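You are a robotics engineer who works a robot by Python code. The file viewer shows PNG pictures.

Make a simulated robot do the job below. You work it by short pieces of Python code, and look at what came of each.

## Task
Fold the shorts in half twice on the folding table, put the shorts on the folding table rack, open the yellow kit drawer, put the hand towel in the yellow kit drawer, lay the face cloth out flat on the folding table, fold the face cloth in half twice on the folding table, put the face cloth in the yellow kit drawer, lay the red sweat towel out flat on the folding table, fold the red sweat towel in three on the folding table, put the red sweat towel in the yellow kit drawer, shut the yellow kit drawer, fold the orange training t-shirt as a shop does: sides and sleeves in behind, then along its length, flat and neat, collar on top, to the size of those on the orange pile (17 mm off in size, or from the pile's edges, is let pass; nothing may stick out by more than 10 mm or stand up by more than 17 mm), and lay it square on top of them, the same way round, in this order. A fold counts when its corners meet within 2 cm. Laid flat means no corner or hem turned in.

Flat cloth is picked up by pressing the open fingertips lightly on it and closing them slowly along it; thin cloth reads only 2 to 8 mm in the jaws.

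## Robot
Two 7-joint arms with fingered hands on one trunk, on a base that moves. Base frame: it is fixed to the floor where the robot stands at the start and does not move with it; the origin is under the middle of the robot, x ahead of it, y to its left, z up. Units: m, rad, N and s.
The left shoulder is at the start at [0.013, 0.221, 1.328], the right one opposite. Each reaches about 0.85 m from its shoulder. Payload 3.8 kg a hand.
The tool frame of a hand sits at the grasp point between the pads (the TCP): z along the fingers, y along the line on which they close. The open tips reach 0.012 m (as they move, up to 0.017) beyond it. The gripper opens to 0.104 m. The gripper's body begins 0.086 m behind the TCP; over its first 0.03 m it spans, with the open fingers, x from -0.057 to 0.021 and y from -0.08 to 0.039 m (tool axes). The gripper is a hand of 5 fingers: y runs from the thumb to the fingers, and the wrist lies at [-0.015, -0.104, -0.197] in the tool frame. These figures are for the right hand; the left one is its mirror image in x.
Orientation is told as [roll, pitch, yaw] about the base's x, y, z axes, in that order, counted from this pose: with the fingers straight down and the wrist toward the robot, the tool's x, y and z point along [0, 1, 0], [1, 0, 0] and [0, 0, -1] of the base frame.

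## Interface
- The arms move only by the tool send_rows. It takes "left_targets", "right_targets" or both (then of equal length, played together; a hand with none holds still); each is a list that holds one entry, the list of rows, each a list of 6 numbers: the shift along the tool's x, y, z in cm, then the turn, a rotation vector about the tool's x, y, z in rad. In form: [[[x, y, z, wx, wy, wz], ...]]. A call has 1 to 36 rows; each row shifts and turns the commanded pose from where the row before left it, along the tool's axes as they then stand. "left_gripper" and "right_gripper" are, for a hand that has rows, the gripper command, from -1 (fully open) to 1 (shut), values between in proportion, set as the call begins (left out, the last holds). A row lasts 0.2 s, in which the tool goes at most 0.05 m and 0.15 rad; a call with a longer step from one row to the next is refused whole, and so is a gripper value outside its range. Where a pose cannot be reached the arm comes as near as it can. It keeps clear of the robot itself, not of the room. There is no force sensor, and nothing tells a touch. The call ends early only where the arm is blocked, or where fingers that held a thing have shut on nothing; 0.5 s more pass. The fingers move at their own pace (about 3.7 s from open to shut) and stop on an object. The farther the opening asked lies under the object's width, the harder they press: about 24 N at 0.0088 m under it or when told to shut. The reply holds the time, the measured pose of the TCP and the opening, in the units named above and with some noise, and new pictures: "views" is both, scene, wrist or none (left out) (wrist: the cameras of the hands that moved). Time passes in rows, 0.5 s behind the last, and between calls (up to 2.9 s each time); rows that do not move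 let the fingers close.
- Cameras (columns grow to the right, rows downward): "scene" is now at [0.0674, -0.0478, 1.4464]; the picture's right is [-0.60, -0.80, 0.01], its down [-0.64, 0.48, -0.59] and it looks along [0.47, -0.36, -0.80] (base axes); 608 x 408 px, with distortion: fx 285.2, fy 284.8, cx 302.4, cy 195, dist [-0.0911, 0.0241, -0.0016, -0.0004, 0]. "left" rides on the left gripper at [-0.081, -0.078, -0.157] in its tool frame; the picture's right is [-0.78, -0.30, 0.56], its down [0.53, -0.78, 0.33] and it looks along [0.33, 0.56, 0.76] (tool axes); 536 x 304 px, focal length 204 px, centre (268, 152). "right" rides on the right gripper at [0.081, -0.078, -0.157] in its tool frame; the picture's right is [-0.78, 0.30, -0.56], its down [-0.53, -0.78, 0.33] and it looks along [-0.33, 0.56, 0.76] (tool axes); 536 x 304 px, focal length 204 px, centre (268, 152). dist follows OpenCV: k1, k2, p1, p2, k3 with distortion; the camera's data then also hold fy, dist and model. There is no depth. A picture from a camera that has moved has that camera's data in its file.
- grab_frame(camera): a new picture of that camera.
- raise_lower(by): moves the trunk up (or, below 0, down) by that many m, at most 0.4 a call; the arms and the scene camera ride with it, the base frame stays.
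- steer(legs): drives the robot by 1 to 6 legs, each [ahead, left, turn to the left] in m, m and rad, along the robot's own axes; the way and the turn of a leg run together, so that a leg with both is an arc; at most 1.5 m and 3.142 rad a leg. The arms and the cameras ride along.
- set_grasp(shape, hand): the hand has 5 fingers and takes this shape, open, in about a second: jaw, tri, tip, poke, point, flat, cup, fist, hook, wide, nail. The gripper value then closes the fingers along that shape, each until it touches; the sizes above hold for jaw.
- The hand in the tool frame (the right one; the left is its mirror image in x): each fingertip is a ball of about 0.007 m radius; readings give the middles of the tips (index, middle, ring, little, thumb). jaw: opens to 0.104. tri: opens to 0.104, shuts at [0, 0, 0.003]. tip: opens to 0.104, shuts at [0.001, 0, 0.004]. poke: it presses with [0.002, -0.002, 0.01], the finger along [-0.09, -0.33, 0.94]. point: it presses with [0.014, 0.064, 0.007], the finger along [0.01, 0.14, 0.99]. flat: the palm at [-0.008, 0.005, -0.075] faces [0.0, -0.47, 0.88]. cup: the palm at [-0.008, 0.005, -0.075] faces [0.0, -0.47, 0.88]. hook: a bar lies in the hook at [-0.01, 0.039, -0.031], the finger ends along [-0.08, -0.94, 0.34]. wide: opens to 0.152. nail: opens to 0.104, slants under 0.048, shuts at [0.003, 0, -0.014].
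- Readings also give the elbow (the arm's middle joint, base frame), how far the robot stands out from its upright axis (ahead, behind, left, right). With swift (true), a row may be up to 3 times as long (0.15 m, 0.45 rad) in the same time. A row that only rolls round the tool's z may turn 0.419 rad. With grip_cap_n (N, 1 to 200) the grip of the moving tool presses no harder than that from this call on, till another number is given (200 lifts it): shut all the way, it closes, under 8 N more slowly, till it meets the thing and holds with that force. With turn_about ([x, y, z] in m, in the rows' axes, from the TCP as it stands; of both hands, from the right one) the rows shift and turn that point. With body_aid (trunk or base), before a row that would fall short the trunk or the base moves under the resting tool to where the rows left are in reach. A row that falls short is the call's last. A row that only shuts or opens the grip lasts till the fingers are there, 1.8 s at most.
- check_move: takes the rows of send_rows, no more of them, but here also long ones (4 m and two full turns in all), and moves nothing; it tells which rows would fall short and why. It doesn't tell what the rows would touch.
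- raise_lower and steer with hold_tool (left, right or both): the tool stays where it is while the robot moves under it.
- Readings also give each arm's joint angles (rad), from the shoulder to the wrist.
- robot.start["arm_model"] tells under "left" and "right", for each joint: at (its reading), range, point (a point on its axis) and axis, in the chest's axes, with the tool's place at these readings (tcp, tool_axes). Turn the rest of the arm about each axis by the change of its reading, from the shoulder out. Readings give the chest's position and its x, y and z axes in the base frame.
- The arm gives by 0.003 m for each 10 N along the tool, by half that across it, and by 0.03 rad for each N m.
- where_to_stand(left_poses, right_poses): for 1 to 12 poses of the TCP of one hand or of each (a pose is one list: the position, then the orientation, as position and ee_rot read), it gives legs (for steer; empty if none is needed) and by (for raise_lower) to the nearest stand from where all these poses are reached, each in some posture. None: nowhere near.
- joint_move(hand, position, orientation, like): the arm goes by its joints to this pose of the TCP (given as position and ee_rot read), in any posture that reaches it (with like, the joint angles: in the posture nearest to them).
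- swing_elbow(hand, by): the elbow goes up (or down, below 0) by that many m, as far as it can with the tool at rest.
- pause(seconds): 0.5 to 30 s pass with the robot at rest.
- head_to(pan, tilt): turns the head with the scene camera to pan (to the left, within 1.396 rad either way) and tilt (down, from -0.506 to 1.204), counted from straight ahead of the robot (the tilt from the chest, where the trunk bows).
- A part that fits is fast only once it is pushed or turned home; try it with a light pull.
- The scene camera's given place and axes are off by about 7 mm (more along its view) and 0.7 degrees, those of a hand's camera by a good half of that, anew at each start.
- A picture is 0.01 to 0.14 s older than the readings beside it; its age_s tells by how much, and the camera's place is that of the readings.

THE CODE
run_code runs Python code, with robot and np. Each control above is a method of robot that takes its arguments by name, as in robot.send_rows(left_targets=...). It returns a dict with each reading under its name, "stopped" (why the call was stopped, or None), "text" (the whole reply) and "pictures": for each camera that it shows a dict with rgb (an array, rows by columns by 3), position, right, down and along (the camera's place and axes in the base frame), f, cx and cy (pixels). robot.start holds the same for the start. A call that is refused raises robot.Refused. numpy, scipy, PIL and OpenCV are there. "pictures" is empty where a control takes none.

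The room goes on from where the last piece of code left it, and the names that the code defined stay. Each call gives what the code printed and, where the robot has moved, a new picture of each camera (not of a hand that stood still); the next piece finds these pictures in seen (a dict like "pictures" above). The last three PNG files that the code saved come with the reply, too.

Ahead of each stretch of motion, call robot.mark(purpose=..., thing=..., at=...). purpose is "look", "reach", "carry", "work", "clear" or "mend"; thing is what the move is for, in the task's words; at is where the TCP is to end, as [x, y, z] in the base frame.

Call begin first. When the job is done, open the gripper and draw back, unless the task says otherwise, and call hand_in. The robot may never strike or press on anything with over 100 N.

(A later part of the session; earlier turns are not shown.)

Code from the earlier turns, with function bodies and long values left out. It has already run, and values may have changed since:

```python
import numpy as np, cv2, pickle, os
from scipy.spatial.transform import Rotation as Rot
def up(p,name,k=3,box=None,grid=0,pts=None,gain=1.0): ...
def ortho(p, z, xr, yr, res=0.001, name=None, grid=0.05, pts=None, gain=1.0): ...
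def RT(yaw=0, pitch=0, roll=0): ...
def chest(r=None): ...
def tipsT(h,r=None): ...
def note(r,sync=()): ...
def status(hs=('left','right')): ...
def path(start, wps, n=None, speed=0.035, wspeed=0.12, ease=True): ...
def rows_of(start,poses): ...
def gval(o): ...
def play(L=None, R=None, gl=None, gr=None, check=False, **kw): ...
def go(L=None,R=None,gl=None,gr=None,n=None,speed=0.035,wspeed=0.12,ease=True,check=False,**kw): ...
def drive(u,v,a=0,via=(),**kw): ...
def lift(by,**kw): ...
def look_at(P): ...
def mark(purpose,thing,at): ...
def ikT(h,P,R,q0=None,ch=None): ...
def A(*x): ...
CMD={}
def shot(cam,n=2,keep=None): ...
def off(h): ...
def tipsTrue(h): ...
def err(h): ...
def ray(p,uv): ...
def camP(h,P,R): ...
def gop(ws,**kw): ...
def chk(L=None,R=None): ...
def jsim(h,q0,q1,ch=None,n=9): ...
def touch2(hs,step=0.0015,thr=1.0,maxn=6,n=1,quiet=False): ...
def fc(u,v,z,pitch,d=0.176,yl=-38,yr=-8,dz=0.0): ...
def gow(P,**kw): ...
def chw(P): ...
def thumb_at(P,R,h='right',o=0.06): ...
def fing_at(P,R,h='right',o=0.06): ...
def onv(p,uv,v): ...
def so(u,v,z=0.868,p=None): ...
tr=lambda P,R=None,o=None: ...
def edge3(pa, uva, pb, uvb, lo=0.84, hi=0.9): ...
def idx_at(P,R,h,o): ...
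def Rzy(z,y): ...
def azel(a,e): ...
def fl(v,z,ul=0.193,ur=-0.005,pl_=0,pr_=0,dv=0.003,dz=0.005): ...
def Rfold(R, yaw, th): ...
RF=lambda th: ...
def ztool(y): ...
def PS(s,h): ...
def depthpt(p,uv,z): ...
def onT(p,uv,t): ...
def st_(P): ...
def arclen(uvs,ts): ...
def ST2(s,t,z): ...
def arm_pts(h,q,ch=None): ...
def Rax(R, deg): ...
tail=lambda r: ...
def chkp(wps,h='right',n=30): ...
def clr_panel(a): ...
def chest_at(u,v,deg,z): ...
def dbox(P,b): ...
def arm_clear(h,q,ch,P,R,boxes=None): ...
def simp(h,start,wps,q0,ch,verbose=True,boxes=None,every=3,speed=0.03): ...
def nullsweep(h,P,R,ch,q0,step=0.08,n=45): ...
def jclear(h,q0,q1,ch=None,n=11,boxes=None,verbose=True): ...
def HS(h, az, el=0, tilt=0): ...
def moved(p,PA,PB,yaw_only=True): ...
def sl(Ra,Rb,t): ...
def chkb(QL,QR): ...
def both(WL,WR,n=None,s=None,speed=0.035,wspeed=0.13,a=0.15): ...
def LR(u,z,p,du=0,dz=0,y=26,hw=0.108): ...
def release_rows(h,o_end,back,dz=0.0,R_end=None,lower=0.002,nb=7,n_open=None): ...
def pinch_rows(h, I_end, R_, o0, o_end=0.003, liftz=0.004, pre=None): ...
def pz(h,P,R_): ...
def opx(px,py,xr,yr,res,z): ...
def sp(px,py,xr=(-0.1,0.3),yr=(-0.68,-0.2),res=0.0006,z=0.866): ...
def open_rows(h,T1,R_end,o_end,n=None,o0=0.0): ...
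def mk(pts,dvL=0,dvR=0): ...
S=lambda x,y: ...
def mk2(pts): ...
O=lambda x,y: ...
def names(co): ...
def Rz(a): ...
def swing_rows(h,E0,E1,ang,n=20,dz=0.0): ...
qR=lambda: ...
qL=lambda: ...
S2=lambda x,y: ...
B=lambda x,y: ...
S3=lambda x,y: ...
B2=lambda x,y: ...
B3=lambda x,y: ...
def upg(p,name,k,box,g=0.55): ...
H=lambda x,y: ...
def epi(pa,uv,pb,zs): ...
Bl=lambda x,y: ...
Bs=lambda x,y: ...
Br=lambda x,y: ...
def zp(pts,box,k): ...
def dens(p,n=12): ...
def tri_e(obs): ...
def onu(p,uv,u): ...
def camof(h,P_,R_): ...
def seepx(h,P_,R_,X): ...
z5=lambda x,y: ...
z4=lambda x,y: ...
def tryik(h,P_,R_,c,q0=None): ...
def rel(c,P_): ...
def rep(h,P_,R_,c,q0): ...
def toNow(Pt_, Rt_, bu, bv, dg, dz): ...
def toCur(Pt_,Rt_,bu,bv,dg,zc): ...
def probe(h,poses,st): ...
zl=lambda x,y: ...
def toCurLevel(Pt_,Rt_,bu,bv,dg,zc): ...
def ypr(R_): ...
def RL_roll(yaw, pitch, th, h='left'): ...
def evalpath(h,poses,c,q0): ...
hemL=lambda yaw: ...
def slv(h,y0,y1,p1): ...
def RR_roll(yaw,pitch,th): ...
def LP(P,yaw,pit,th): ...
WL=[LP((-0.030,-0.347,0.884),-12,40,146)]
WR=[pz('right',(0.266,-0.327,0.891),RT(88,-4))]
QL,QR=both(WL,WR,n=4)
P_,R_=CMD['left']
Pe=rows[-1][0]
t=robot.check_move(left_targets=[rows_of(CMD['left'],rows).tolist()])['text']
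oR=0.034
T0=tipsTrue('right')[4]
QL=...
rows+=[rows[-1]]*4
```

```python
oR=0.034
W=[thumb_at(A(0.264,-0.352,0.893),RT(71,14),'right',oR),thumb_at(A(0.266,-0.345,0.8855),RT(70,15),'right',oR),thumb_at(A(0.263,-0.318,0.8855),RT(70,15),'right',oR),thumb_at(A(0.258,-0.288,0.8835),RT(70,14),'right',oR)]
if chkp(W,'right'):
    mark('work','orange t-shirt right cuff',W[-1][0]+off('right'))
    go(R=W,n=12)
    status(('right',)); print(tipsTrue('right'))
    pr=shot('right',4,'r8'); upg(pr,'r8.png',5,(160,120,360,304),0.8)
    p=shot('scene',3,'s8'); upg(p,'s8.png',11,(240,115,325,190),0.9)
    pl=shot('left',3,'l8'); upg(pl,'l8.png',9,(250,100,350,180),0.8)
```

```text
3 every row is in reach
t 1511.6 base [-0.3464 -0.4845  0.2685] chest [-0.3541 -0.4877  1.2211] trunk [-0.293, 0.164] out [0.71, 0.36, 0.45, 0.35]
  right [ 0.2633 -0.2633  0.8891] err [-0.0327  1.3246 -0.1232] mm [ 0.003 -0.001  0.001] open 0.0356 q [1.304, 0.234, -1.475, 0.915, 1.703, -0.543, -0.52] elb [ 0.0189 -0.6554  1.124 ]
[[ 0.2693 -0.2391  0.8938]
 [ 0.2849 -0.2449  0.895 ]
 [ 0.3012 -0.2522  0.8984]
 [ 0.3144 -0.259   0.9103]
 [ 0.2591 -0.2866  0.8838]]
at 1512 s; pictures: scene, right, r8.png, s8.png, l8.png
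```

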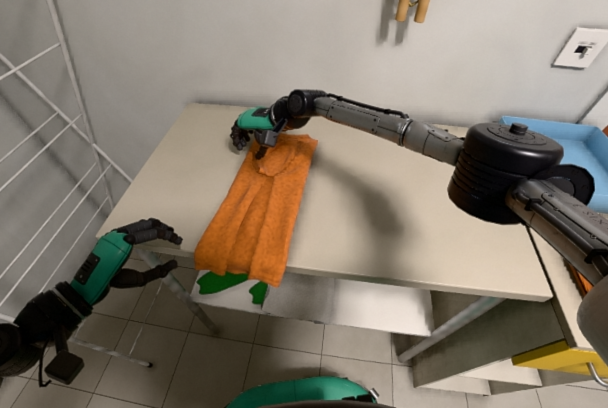

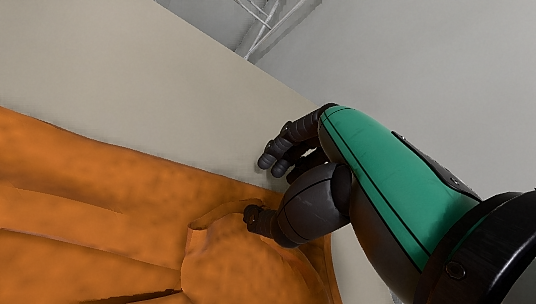

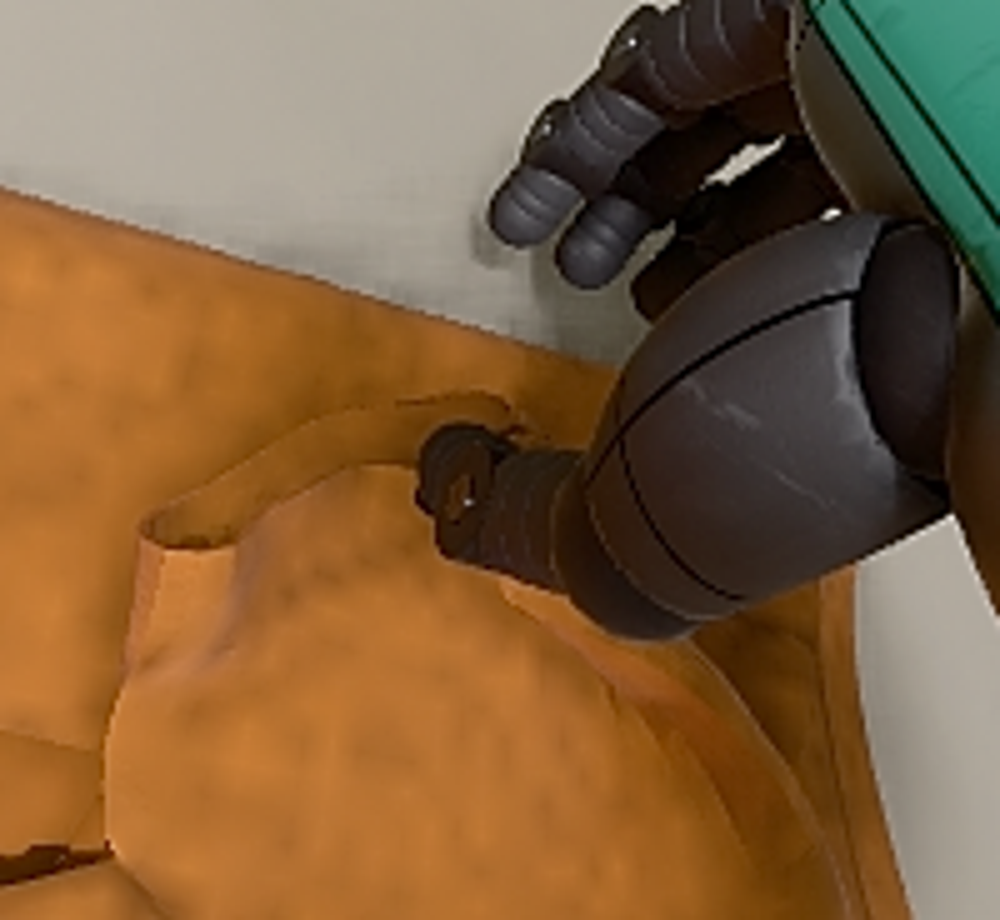

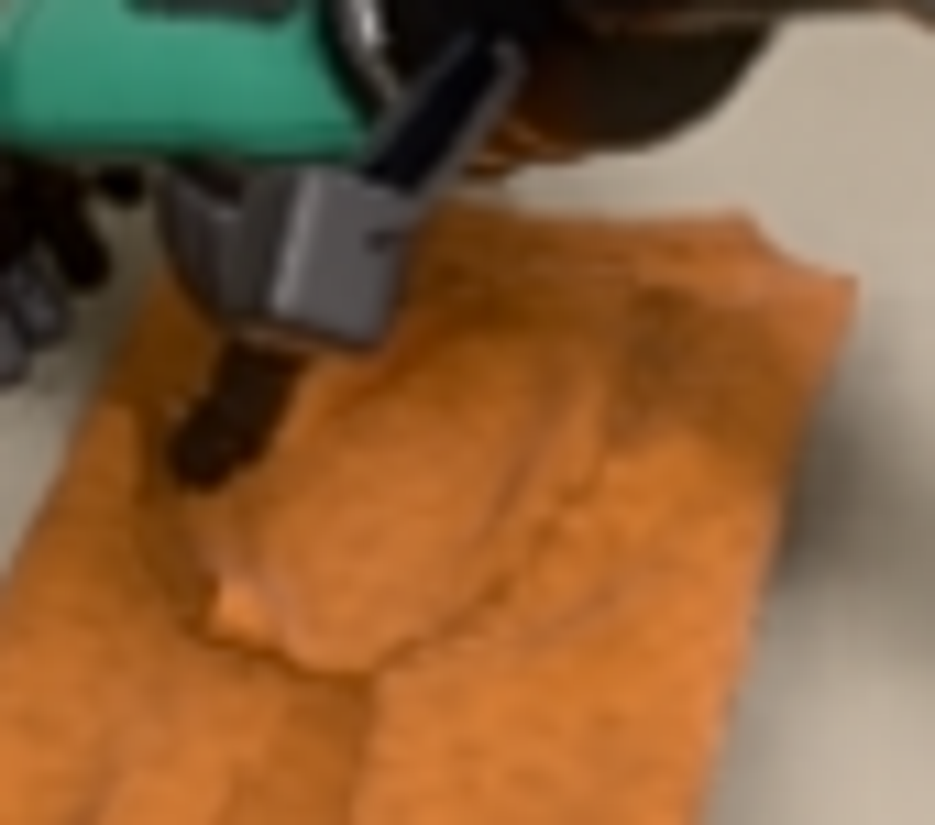

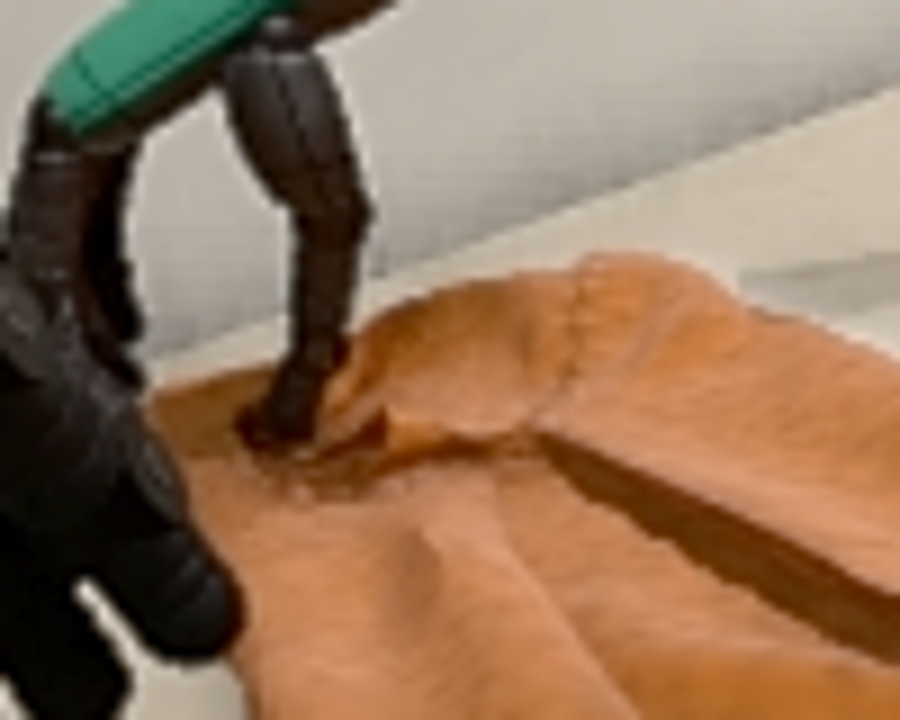

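```python
mark('reach','orange t-shirt side folds',(0.25,-0.40,0.93))
lift(0.07)
drive(-0.382,-0.288,-4)
look_at(A(0.14,-0.325,0.86))
r=robot.set_grasp(shape='flat',hand='left'); note(r)
r=robot.set_grasp(shape='flat',hand='right'); note(r)
status()
for h in ('left','right'):
    P_,R_=CMD[h]; tl=(tipsT(h)-P_)@R_; print(h,np.round(tl,4)); print('below palm plane',np.round((tl-A(0,0.005,-0.075))@A(0,-0.47,0.88),4))
p=shot('scene',3,'s9'); up(p,'s9.png',2)
```

```text
t 1517.9 base [-0.3815 -0.291  -0.0735] chest [-0.4031 -0.2899  1.2921] trunk [-0.363, 0.094] out [0.74, 0.38, 0.4, 0.36]
  left [-0.0028 -0.1427  1.0018] err [ 0.4516  1.4443 -0.1   ] mm [-0.001  0.001  0.001] open 0.0 q [-0.592, 0.361, 0.25, 2.258, 1.628, -0.668, -0.866] elb [-0.4721  0.0469  1.0539]
  right [ 0.2675 -0.2871  0.959 ] err [ 0.4346  1.3458 -0.1   ] mm [ 0.    -0.     0.001] open 0.096 q [1.007, 0.042, -0.773, 0.775, 1.15, -0.819, -0.679] elb [-0.1249 -0.5243  1.1471]
left [[-0.0103  0.0929 -0.0212]
 [ 0.0127  0.1068 -0.021 ]
 [ 0.0341  0.0975 -0.0244]
 [ 0.0565  0.0741 -0.0352]
 [-0.0407  0.0557 -0.0478]]
below palm plane [ 0.006  -0.0003  0.0011  0.0026  0.0001]
right [[ 0.0129  0.0953 -0.0216]
 [-0.0107  0.1026 -0.0137]
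 [-0.0314  0.0914 -0.0171]
 [-0.0535  0.0718 -0.0306]
 [ 0.0463  0.0539 -0.0446]]
below palm plane [0.0045 0.0081 0.0104 0.0077 0.0038]
at 1518 s; pictures: scene, right, left, s9.png
```

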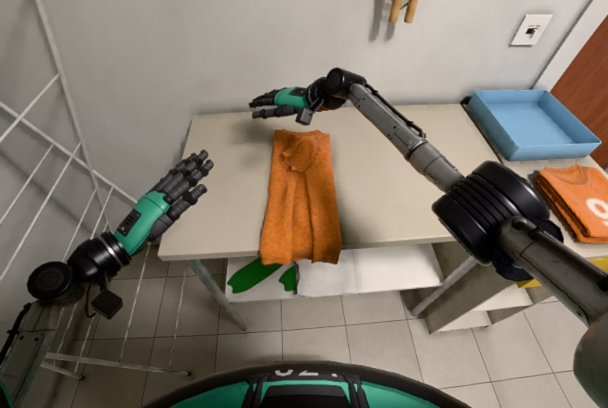

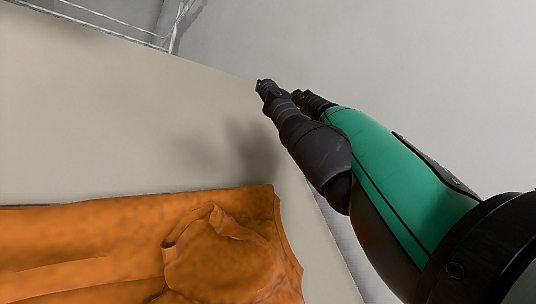

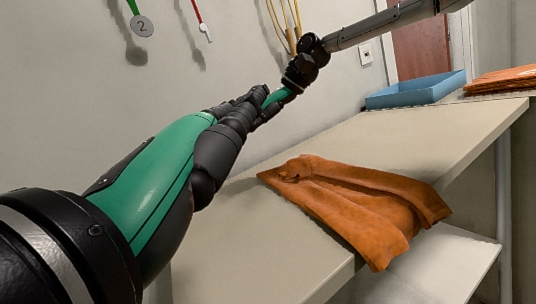

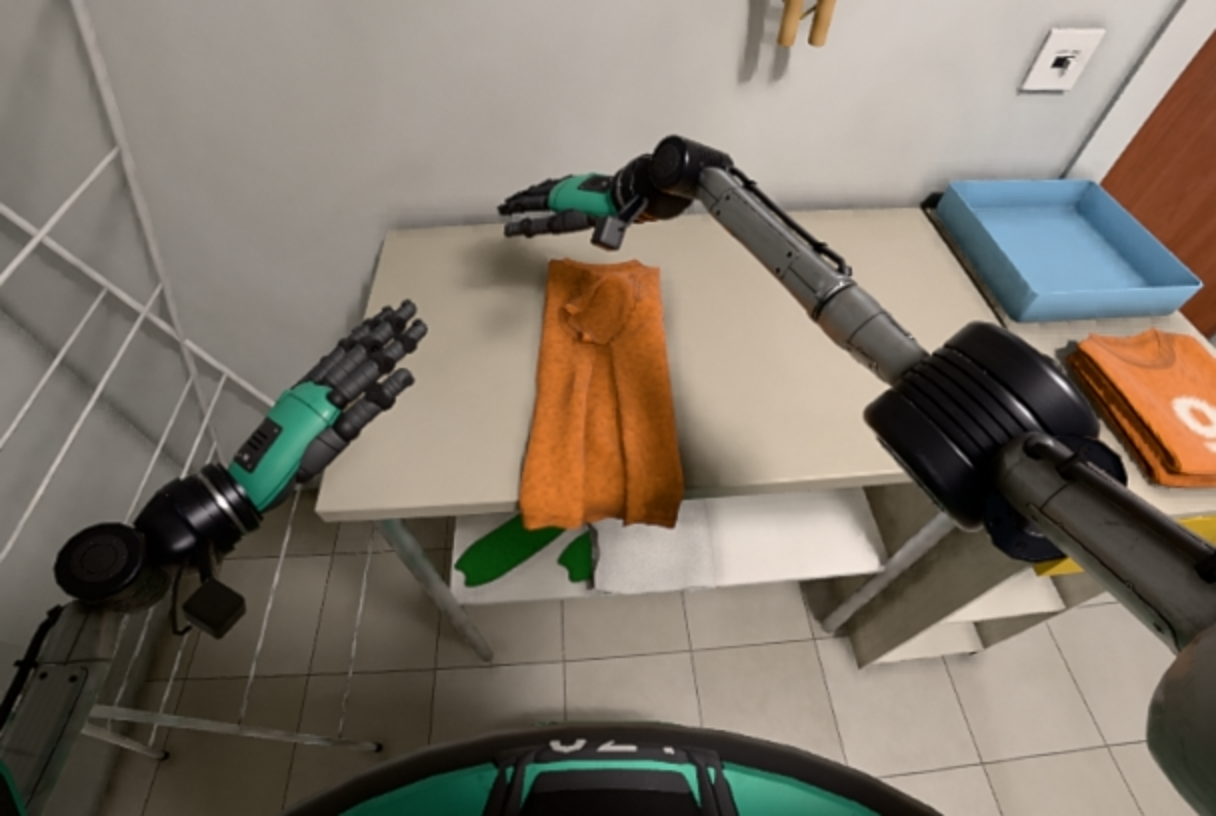

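```python
p=shot('scene',5,'s9'); pl=shot('left',5,'l9'); pr=shot('right',5,'r9')
upg(p,'s9.png',6,(235,120,365,275),0.9)
upg(pl,'l9.png',5,(250,140,460,280),0.7)
ortho(p,0.868,(-0.08,0.44),(-0.5,-0.15),0.0006,'o0.png',0.05)
```

```text
at 1518 s; pictures: s9.png, l9.png, o0.png
```

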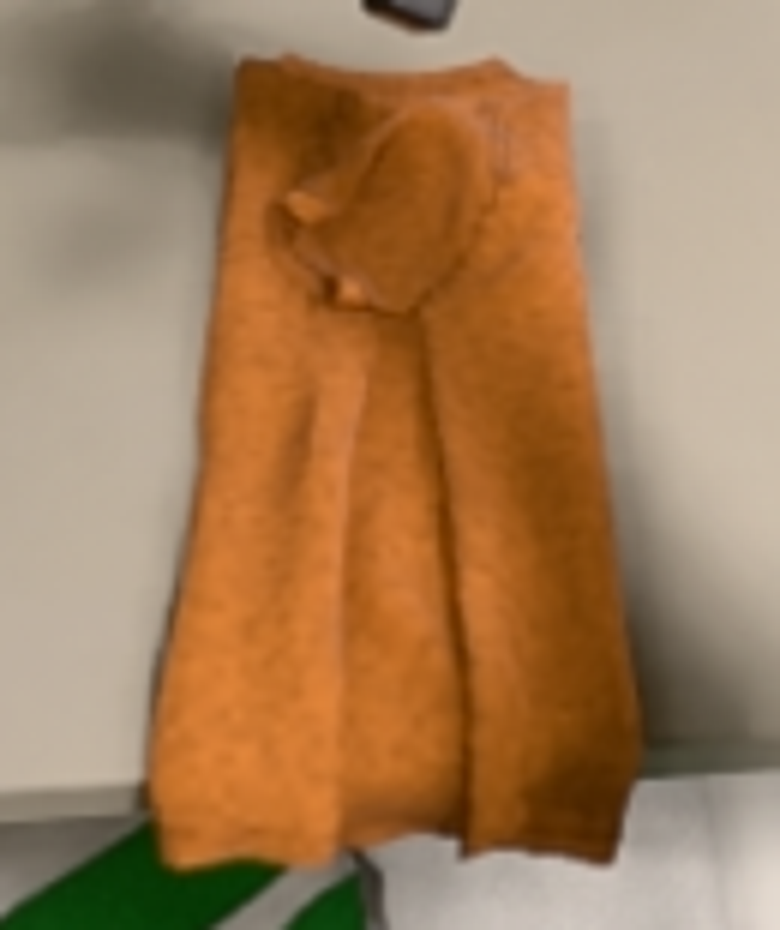

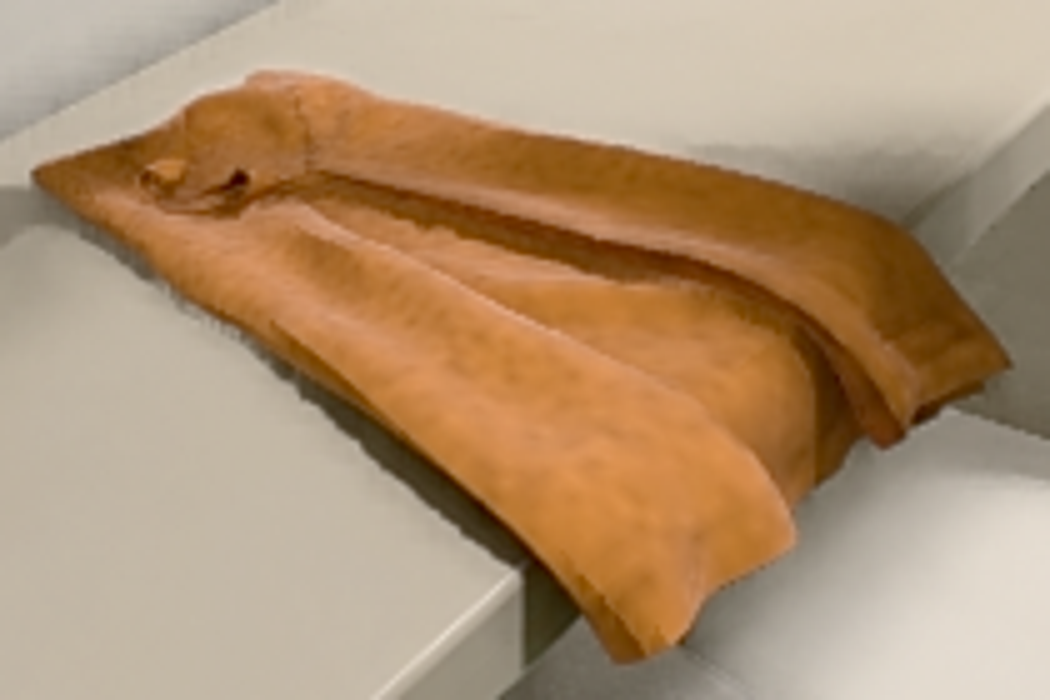

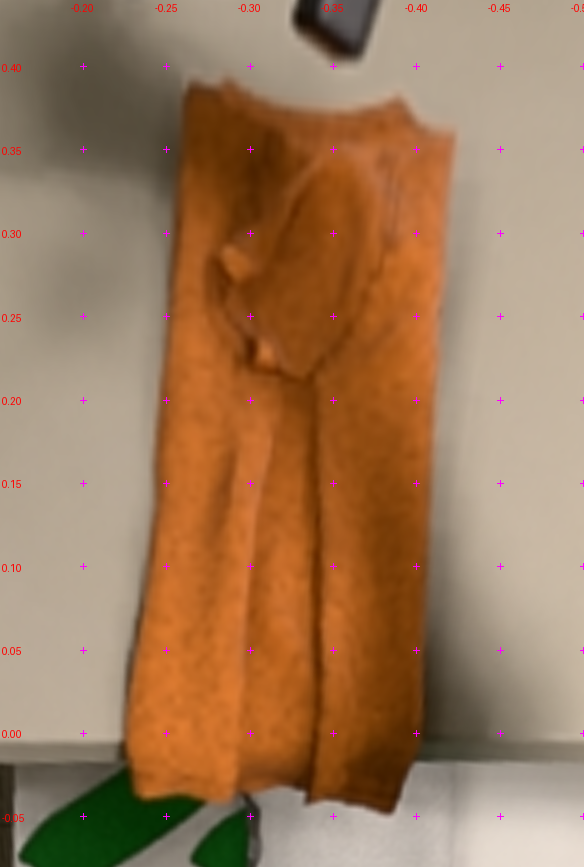

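```python
def FP(h,P,yaw,pit=23):
    R_=RT(yaw,pit); return (A(*P)-off(h)-R_@A(0.012 if h=='left' else -0.012,0.058,-0.047),R_)
WL=[FP('left',(0.085,-0.225,0.96),-38,28),FP('left',(0.095,-0.250,0.892),-38)]
WR=[FP('right',(0.315,-0.375,0.96),42,20),FP('right',(0.300,-0.392,0.896),28)]
QL,QR=both(WL,WR,n=14)
c=chest()
print(rep('left',*WL[-1],c,qL())); print(rep('right',*WR[-1],c,qR()))
if chkb(QL,QR):
    mark('work','orange t-shirt side folds',WR[-1][0]+off('right'))
    play(L=QL,R=QR)
    status()
    for h in ('left','right'): print(np.round(tipsTrue(h),4))
    p=shot('scene',3,'s9'); up(p,'s9.png',3,box=(130,90,480,330))
```

```text
[-0.19, 0.22, -0.23, 1.81, 0.67, -0.59, -0.61] e0.000 elb[0.01, 0.28, -0.29] wr[0.33, 0.19, -0.32] cl-0.002
[0.69, 0.2, -0.75, 0.83, 1.15, -0.31, -0.63] e0.000 elb[0.24, -0.26, -0.21] wr[0.54, -0.16, -0.31] cl-0.003
left max step 1.9 0.054
right max step 1.92 0.065
['every row is in reach']
t 1521.2 base [-0.3815 -0.291  -0.0735] chest [-0.4033 -0.2902  1.292 ] trunk [-0.363, 0.094] out [0.75, 0.38, 0.33, 0.36]
  left [ 0.0603 -0.2372  0.8279] err [-0.1294  0.4514  0.246 ] mm [-0.005 -0.001  0.   ] open 0.0 q [-0.199, 0.197, -0.209, 1.812, 0.686, -0.597, -0.639] elb [-0.3789 -0.0189  1.0039]
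  right [ 0.2605 -0.3952  0.8263] err [-0.2715  1.2058 -0.1952] mm [0.001 0.001 0.005] open 0.0 q [0.661, 0.159, -0.621, 0.822, 1.105, -0.358, -0.714] elb [-0.1905 -0.5565  1.072 ]
[[ 0.1138 -0.2932  0.8824]
 [ 0.1376 -0.2839  0.8873]
 [ 0.143  -0.2609  0.8866]
 [ 0.1349 -0.2282  0.8875]
 [ 0.0601 -0.2893  0.8918]]
[[ 0.3276 -0.3489  0.8899]
 [ 0.3485 -0.3635  0.8908]
 [ 0.3507 -0.3865  0.8904]
 [ 0.3386 -0.4181  0.8928]
 [ 0.2757 -0.3446  0.8958]]
at 1521 s; pictures: scene, right, left, s9.png
```

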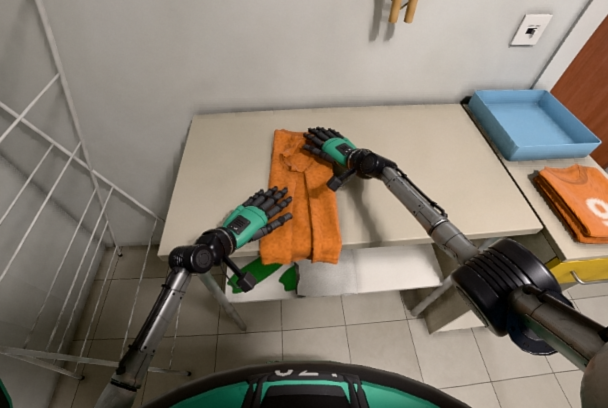

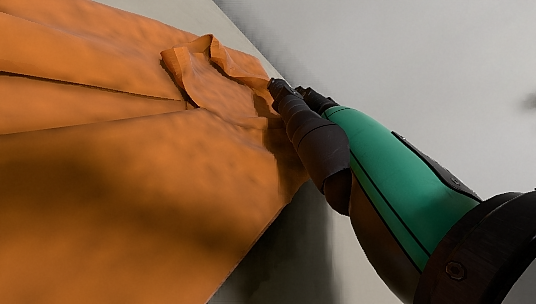

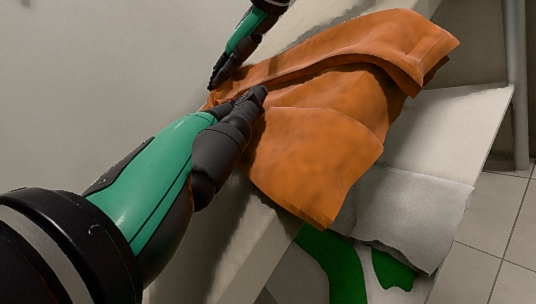

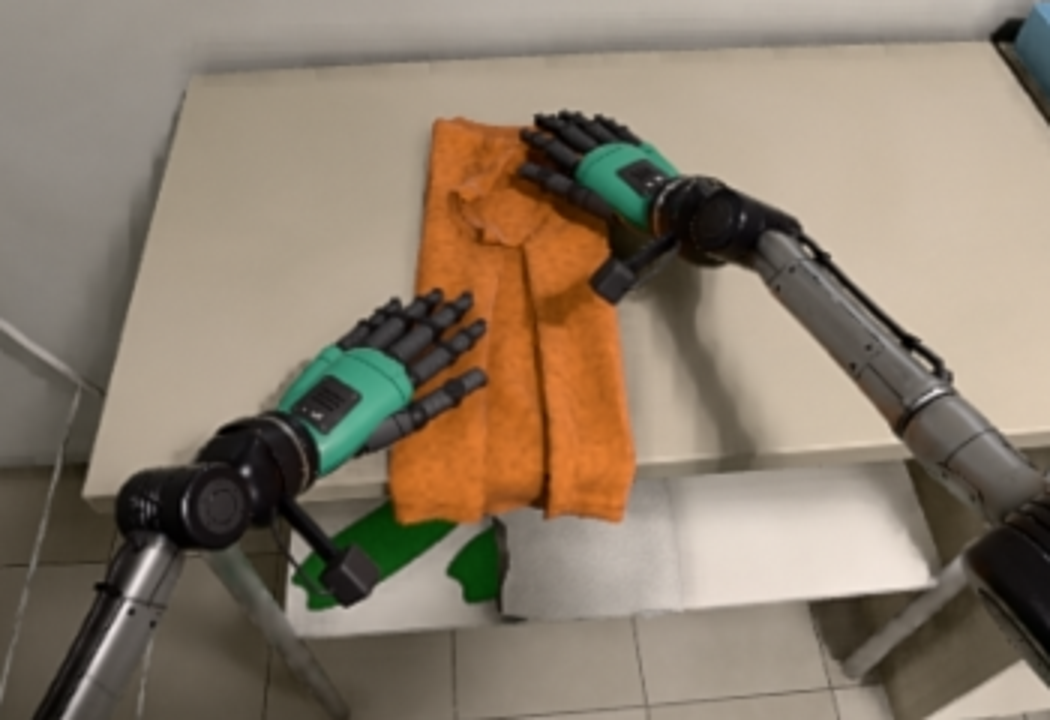

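```python
PL,RL=CMD['left']; PR,RR=CMD['right']
play(L=[(PL-A(0,0,0.004),RL),(PL-A(0,0,0.007),RL)],R=[(PR-A(0,0,0.004),RR),(PR-A(0,0,0.007),RR)])
print(err('left'),err('right'))
touch2(['left','right'],step=0.0025,thr=1.6,maxn=6)
status()
for h in ('left','right'): print(np.round(tipsTrue(h),4))
p=shot('scene',3,'s9'); up(p,'s9.png',3,box=(130,90,480,330))
```

```text
[0.6 1.2 0.2] [-0.   1.4 -0.1]
[('l', np.float64(0.8182), np.float64(-0.3)), ('r', np.float64(0.817), np.float64(0.1))]
[('l', np.float64(0.8157), np.float64(0.0)), ('r', np.float64(0.8145), np.float64(-0.1))]
[('l', np.float64(0.8132), np.float64(0.1)), ('r', np.float64(0.812), np.float64(-1.1))]
[('l', np.float64(0.8107), np.float64(0.7)), ('r', np.float64(0.8095), np.float64(0.0))]
[('l', np.float64(0.8082), np.float64(1.3)), ('r', np.float64(0.807), np.float64(-0.4))]
[('l', np.float64(0.8057), np.float64(3.2)), ('r', np.float64(0.8045), np.float64(0.8))]
t 1526.9 base [-0.3815 -0.291  -0.0735] chest [-0.4039 -0.2899  1.2921] trunk [-0.363, 0.094] out [0.75, 0.38, 0.34, 0.36]
  left [ 0.061  -0.2373  0.8089] err [0.5774 0.4312 3.246 ] mm [-0.013 -0.014  0.001] open 0.0 q [-0.187, 0.223, -0.239, 1.738, 0.759, -0.511, -0.693] elb [-0.3746 -0.0124  1.0052]
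  right [ 0.2604 -0.3948  0.8053] err [-0.4007  1.634   0.8048] mm [ 0.002 -0.001  0.007] open 0.0 q [0.686, 0.106, -0.595, 0.681, 1.311, -0.323, -0.974] elb [-0.1829 -0.5426  1.0759]
[[ 0.1144 -0.2938  0.8695]
 [ 0.1375 -0.2844  0.8697]
 [ 0.1436 -0.2607  0.8697]
 [ 0.1362 -0.2285  0.8695]
 [ 0.0598 -0.2887  0.8733]]
[[ 0.3284 -0.3478  0.8711]
 [ 0.3484 -0.3632  0.87  ]
 [ 0.3507 -0.3862  0.8697]
 [ 0.3386 -0.4178  0.872 ]
 [ 0.2756 -0.3445  0.875 ]]
at 1527 s; pictures: scene, right, left, s9.png
```

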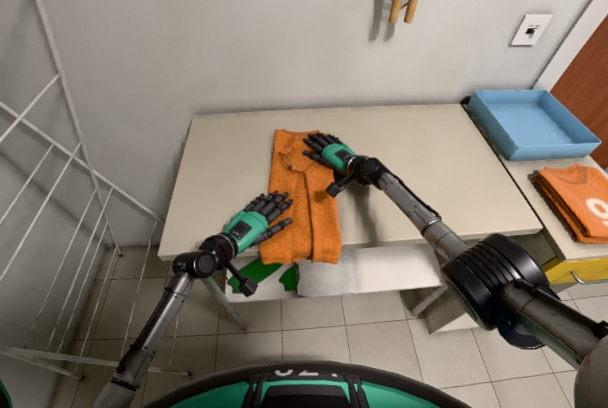

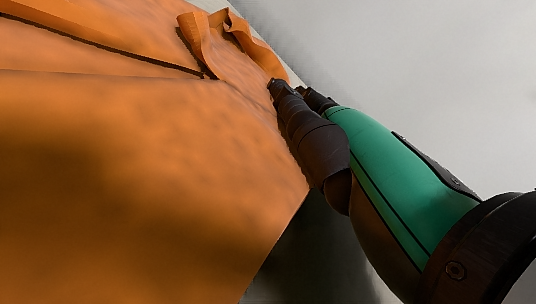

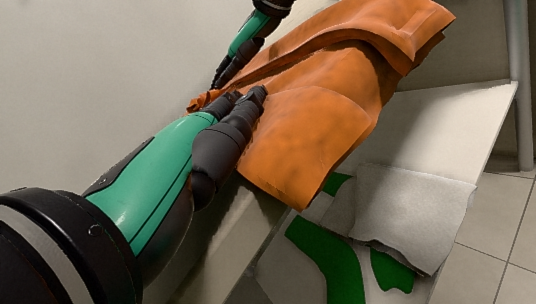

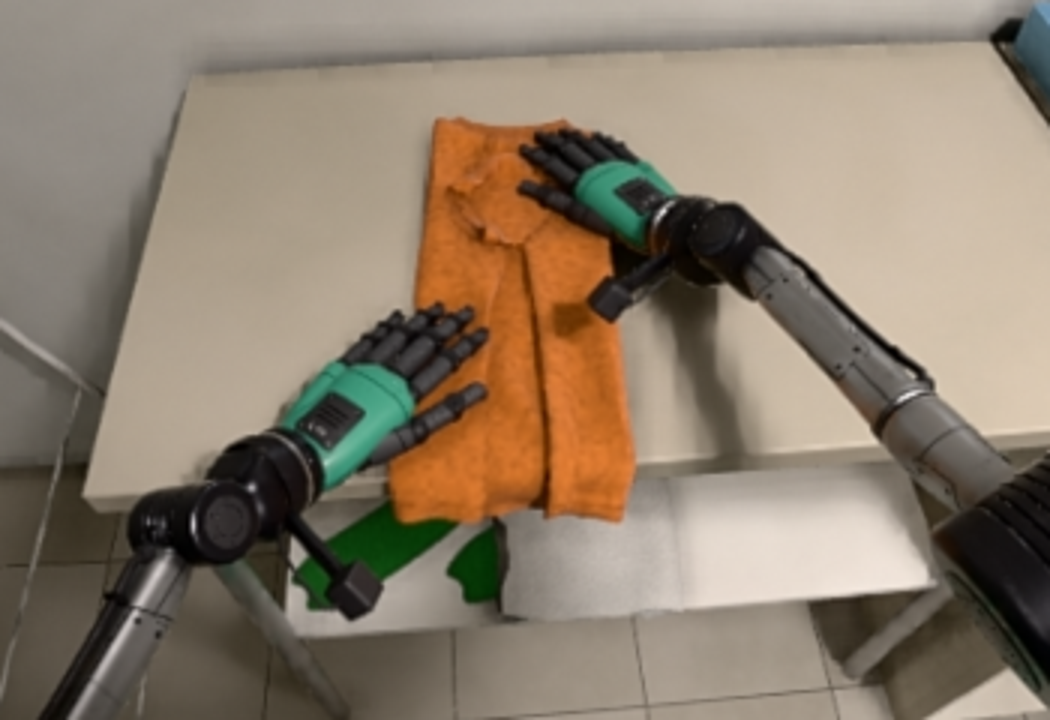

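```python
PL,RL=CMD['left']; PR,RR=CMD['right']
WL=[(PL,RL),(PL+A(0.004,0.002,0.028),RL),FP('left',(0.20,-0.255,0.918),-36),FP('left',(0.297,-0.279,0.902),-34),FP('left',(0.30,-0.280,0.882),-34),FP('left',(0.30,-0.280,0.8735),-34)]
WR=[(PR-A(0,0,0.0025),RR),(PR+A(-0.004,-0.002,0.028),RR),FP('right',(0.25,-0.40,0.918),30),FP('right',(0.197,-0.392,0.902),30),FP('right',(0.195,-0.392,0.882),30),FP('right',(0.195,-0.392,0.8725),30)]
QL,QR=both(WL,WR,n=20,s=[0,0.1,0.25,0.5,0.74,0.88,1])
if chkb(QL,QR):
    mark('work','orange t-shirt side folds',WR[-1][0]+off('right'))
    play(L=QL,R=QR)
    status()
    for h in ('left','right'): print(np.round(tipsTrue(h),4))
    p=shot('scene',3,'s9'); up(p,'s9.png',3,box=(130,90,480,330))
```

```text
left max step 3.17 0.009
right max step 1.73 0.008
['every row is in reach']
t 1531.4 base [-0.3815 -0.291  -0.0735] chest [-0.4041 -0.2898  1.2924] trunk [-0.363, 0.094] out [0.74, 0.38, 0.33, 0.39]
  left [ 0.2649 -0.2699  0.8106] err [-0.4192  0.4166  1.5996] mm [-0.01  -0.006 -0.005] open 0.096 q [0.628, 0.164, -0.609, 0.81, 1.133, -0.304, -0.74] elb [-0.1598 -0.0554  1.066 ]
  right [ 0.1558 -0.3961  0.8056] err [0.4842 1.8217 3.0178] mm [ 0.002 -0.013 -0.003] open 0.096 q [0.305, 0.36, -0.621, 1.335, 0.768, -0.349, -0.354] elb [-0.2854 -0.607   1.0301]
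[[ 0.3226 -0.3221  0.87  ]
 [ 0.3445 -0.311   0.8697]
 [ 0.3495 -0.2873  0.8702]
 [ 0.3401 -0.2556  0.8703]
 [ 0.2677 -0.3206  0.8745]]
[[ 0.2212 -0.3464  0.8712]
 [ 0.2418 -0.3611  0.8702]
 [ 0.2445 -0.3842  0.8701]
 [ 0.2332 -0.4162  0.8722]
 [ 0.1683 -0.3444  0.8744]]
at 1531 s; pictures: scene, right, left, s9.png
```

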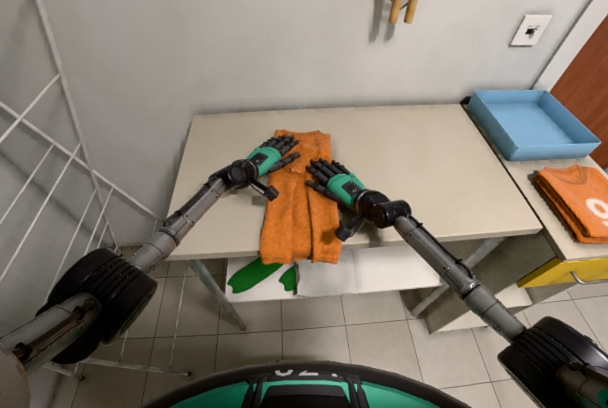

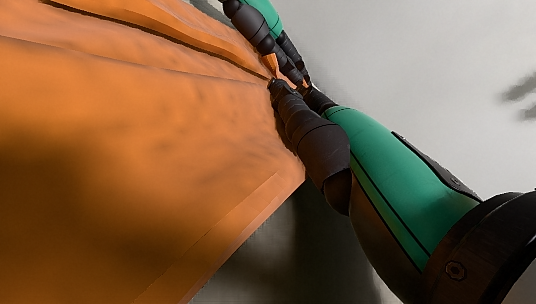

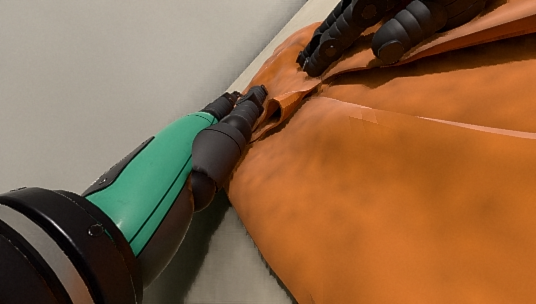

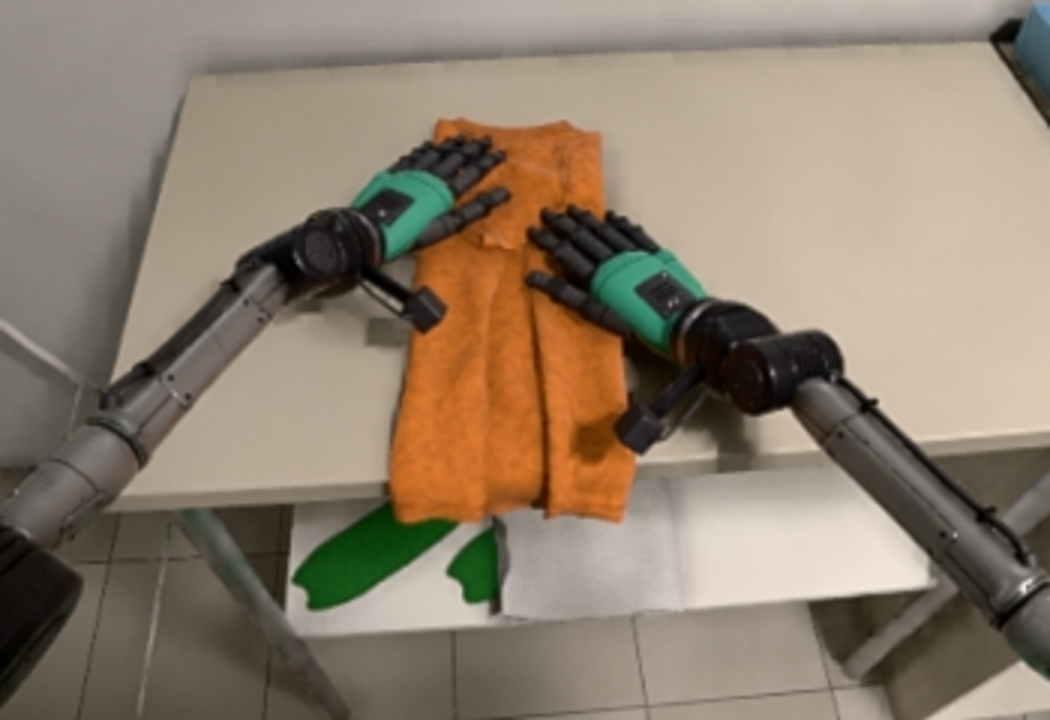

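```python
PL,RL=CMD['left']; PR,RR=CMD['right']
WL=[(PL+A(-0.003,0.002,0.026),RL),FP('left',(0.255,-0.265,0.912),-35),FP('left',(0.207,-0.264,0.90),-36),FP('left',(0.205,-0.264,0.881),-36),FP('left',(0.205,-0.264,0.872),-36)]
WR=[(PR+A(-0.004,-0.002,0.028),RR),FP('right',(0.14,-0.395,0.916),31),FP('right',(0.087,-0.387,0.902),32),FP('right',(0.085,-0.387,0.882),32),FP('right',(0.085,-0.387,0.8725),32)]
QL,QR=both(WL,WR,n=17,s=[0,0.2,0.45,0.7,0.86,1])
if chkb(QL,QR):
    mark('work','orange t-shirt side folds',WR[-1][0]+off('right'))
    play(L=QL,R=QR)
    print(err('left'),err('right'))
    PL,RL=CMD['left']; PR,RR=CMD['right']
    WL=[(PL+A(-0.003,0.003,0.035),RL),FP('left',(0.12,-0.19,0.975),-30,40),FP('left',(0.07,-0.19,0.99),-26,50)]
    WR=[(PR+A(-0.003,-0.003,0.035),RR),FP('right',(0.07,-0.44,0.965),24,38),FP('right',(0.06,-0.45,0.99),18,50)]
    QL,QR=both(WL,WR,n=11)
    if chkb(QL,QR):
        mark('reach','orange t-shirt hem',WR[-1][0]+off('right'))
        play(L=QL,R=QR)
    status()
    p=shot('scene',4,'s9'); ortho(p,0.868,(-0.08,0.44),(-0.5,-0.15),0.0006,'o0.png',0.05)
    pl=shot('left',4,'l9'); up(pl,'l9.png',2); pr=shot('right',4,'r9'); up(pr,'r9.png',2)
```

```text
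left max step 1.68 0.005
right max step 1.87 0.005
['every row is in reach']
[-0.3  1.   2.5] [-0.5  0.7  0.6]
left max step 2.62 0.065
right max step 1.99 0.081
['every row is in reach']
t 1538.2 base [-0.3815 -0.291  -0.0735] chest [-0.4035 -0.2898  1.2924] trunk [-0.363, 0.094] out [0.51, 0.38, 0.41, 0.4]
  left [ 0.0647 -0.1993  0.9162] err [ 0.2164  1.3367 -0.8311] mm [-0.002  0.003  0.   ] open 0.0 q [-0.368, 0.44, -0.276, 1.957, 0.583, 0.077, -0.3] elb [-0.4149  0.0495  1.033 ]
  right [ 0.0524 -0.4393  0.9122] err [-0.0426  0.1922 -0.8472] mm [-0.002 -0.001 -0.002] open 0.0 q [-0.342, 0.408, -0.291, 1.927, 0.456, 0.072, -0.201] elb [-0.4582 -0.6159  1.0279]
at 1538 s; pictures: scene, right, left, o0.png, l9.png, r9.png
```

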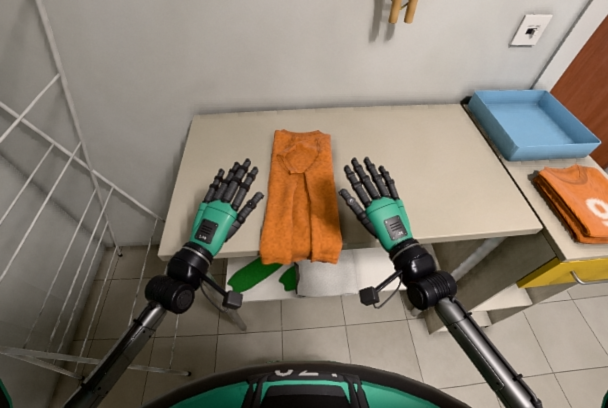

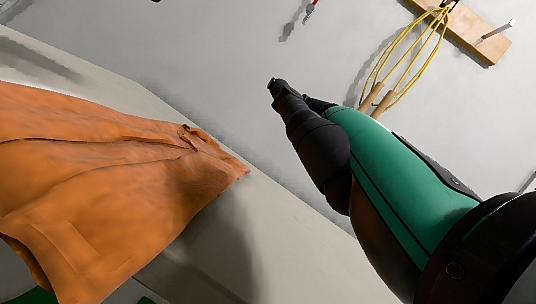

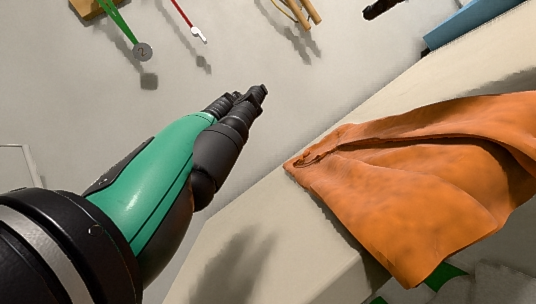

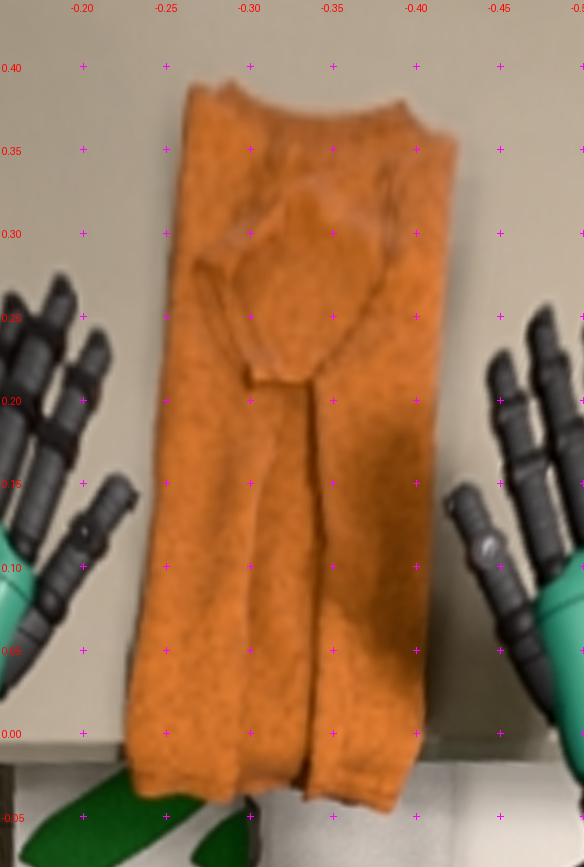

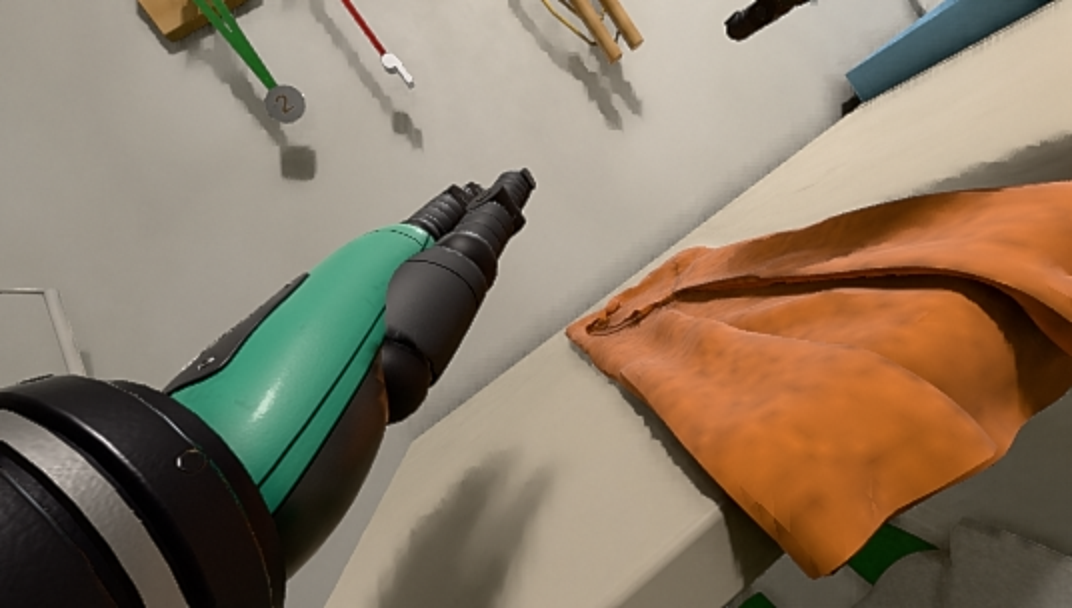

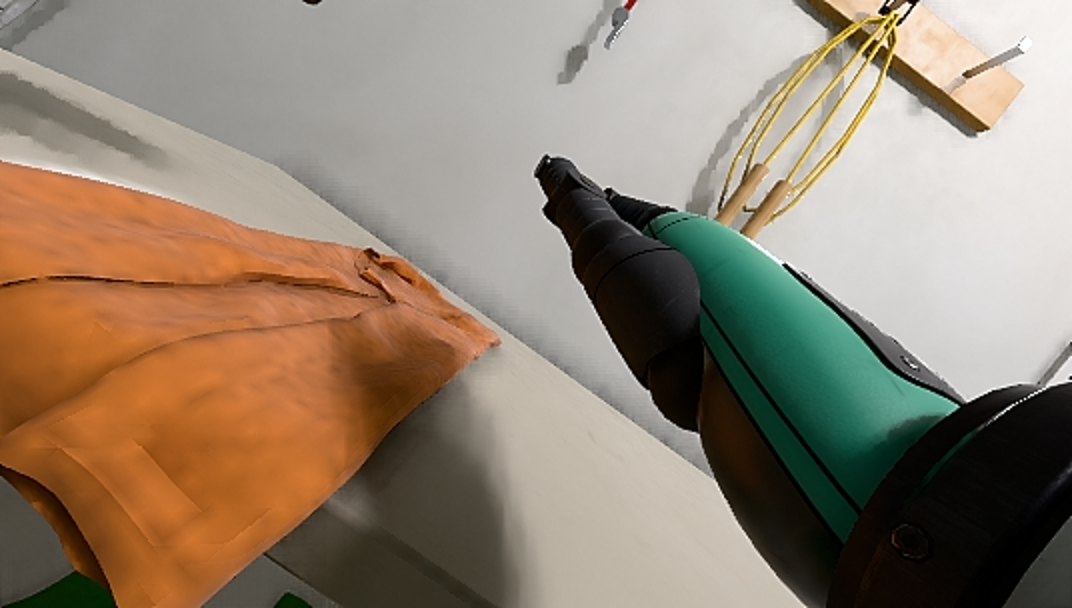

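```python
upg(p,'s9.png',9,(250,225,355,280),0.7)
AX=-4.5
def FR(h,phi,spl=19,ax=AX):
    # edge-pinch pose (pitch 55, splayed) turned rigidly about the hem line by phi
    R0=RT(-spl if h=='left' else spl,55)
    return Rz(np.radians(ax))@Rot.from_rotvec([0,np.radians(phi),0]).as_matrix()@R0
print(ypr(FR('left',55,0,0)))
def SP(s,t,z,o=(0.0,-0.3145),ax=AX):
    a=np.radians(ax); return A(o[0]+s*np.cos(a)-t*np.sin(a),o[1]+s*np.sin(a)+t*np.cos(a),z)
c=chest()
for h,sg in (('left',1),('right',-1)):
    q=qL() if h=='left' else qR()
    W=[(SP(-0.04,sg*0.066,0.85),FR(h,0)),(SP(-0.01,sg*0.066,0.868),FR(h,0)),(SP(-0.005,sg*0.066,0.96),FR(h,25)),(SP(0.005,sg*0.066,1.055),FR(h,55)),(SP(0.10,sg*0.066,1.03),FR(h,65)),(SP(0.19,sg*0.066,0.96),FR(h,72)),(SP(0.24,sg*0.066,0.895),FR(h,72))]
    for P_,R_ in W:
        for i in range(6): q,e=ikT(h,P_,R_,q,c)
        print(h,np.round(P_,3),rep(h,P_,R_,c,q))
```

```text
(np.float64(-0.0), array([0., 0., 0.]))
left [-0.035 -0.246  0.85 ] [-0.53, 0.33, -0.44, 1.79, 0.45, 0.5, -0.39] e0.000 elb[-0.08, 0.3, -0.25] wr[0.17, 0.16, -0.41] cl0.065
left [-0.005 -0.248  0.868] [-0.48, 0.31, -0.42, 1.82, 0.47, 0.41, -0.39] e0.000 elb[-0.07, 0.3, -0.26] wr[0.2, 0.16, -0.39] cl0.043
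left [ 0.    -0.248  0.96 ] [-0.59, -0.18, -0.17, 2.35, 0.32, -0.66, -0.47] e0.000 elb[-0.1, 0.16, -0.25] wr[0.23, 0.16, -0.22] cl0.126
left [ 0.01  -0.249  1.055] [0.03, -0.37, -0.14, 2.38, -0.05, -1.78, -0.1] e0.000 elb[0.08, 0.11, -0.27] wr[0.32, 0.16, -0.05] cl0.232
left [ 0.105 -0.257  1.03 ] [0.41, -0.35, 0.04, 1.88, -0.02, -1.8, -0.06] e0.000 elb[0.18, 0.12, -0.24] wr[0.45, 0.16, -0.05] cl0.208
left [ 0.195 -0.264  0.96 ] [0.69, -0.28, 0.16, 1.25, 0.02, -1.56, -0.06] e0.000 elb[0.24, 0.15, -0.2] wr[0.56, 0.16, -0.12] cl0.138
left [ 0.244 -0.268  0.895] [0.91, -0.19, 0.21, 0.69, 0.06, -1.22, -0.1] e0.000 elb[0.28, 0.17, -0.15] wr[0.61, 0.16, -0.18] cl0.073
right [-0.045 -0.377  0.85 ] [-0.56, 0.25, -0.41, 1.78, 0.32, 0.48, -0.32] e0.000 elb[-0.09, -0.28, -0.26] wr[0.17, -0.15, -0.41] cl0.081
right [-0.015 -0.38   0.868] [-0.5, 0.23, -0.39, 1.81, 0.33, 0.39, -0.32] e0.000 elb[-0.07, -0.28, -0.26] wr[0.2, -0.15, -0.39] cl0.058
right [-0.01 -0.38  0.96] [-0.59, -0.15, -0.22, 2.34, 0.23, -0.63, -0.36] e0.000 elb[-0.1, -0.17, -0.26] wr[0.23, -0.15, -0.22] cl0.132
right [-0.    -0.381  1.055] [0.02, -0.37, -0.18, 2.37, -0.08, -1.77, -0.07] e0.000 elb[0.08, -0.11, -0.27] wr[0.32, -0.15, -0.05] cl0.233
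right [ 0.095 -0.388  1.03 ] [0.4, -0.35, 0.01, 1.88, -0.02, -1.79, -0.03] e0.000 elb[0.17, -0.12, -0.24] wr[0.44, -0.15, -0.05] cl0.208
right [ 0.184 -0.395  0.96 ] [0.69, -0.28, 0.14, 1.25, 0.02, -1.55, -0.03] e0.000 elb[0.24, -0.14, -0.2] wr[0.56, -0.15, -0.12] cl0.138
right [ 0.234 -0.399  0.895] [0.9, -0.2, 0.19, 0.7, 0.06, -1.21, -0.07] e0.000 elb[0.28, -0.17, -0.15] wr[0.61, -0.15, -0.18] cl0.073
at 1538 s; pictures: s9.png
```

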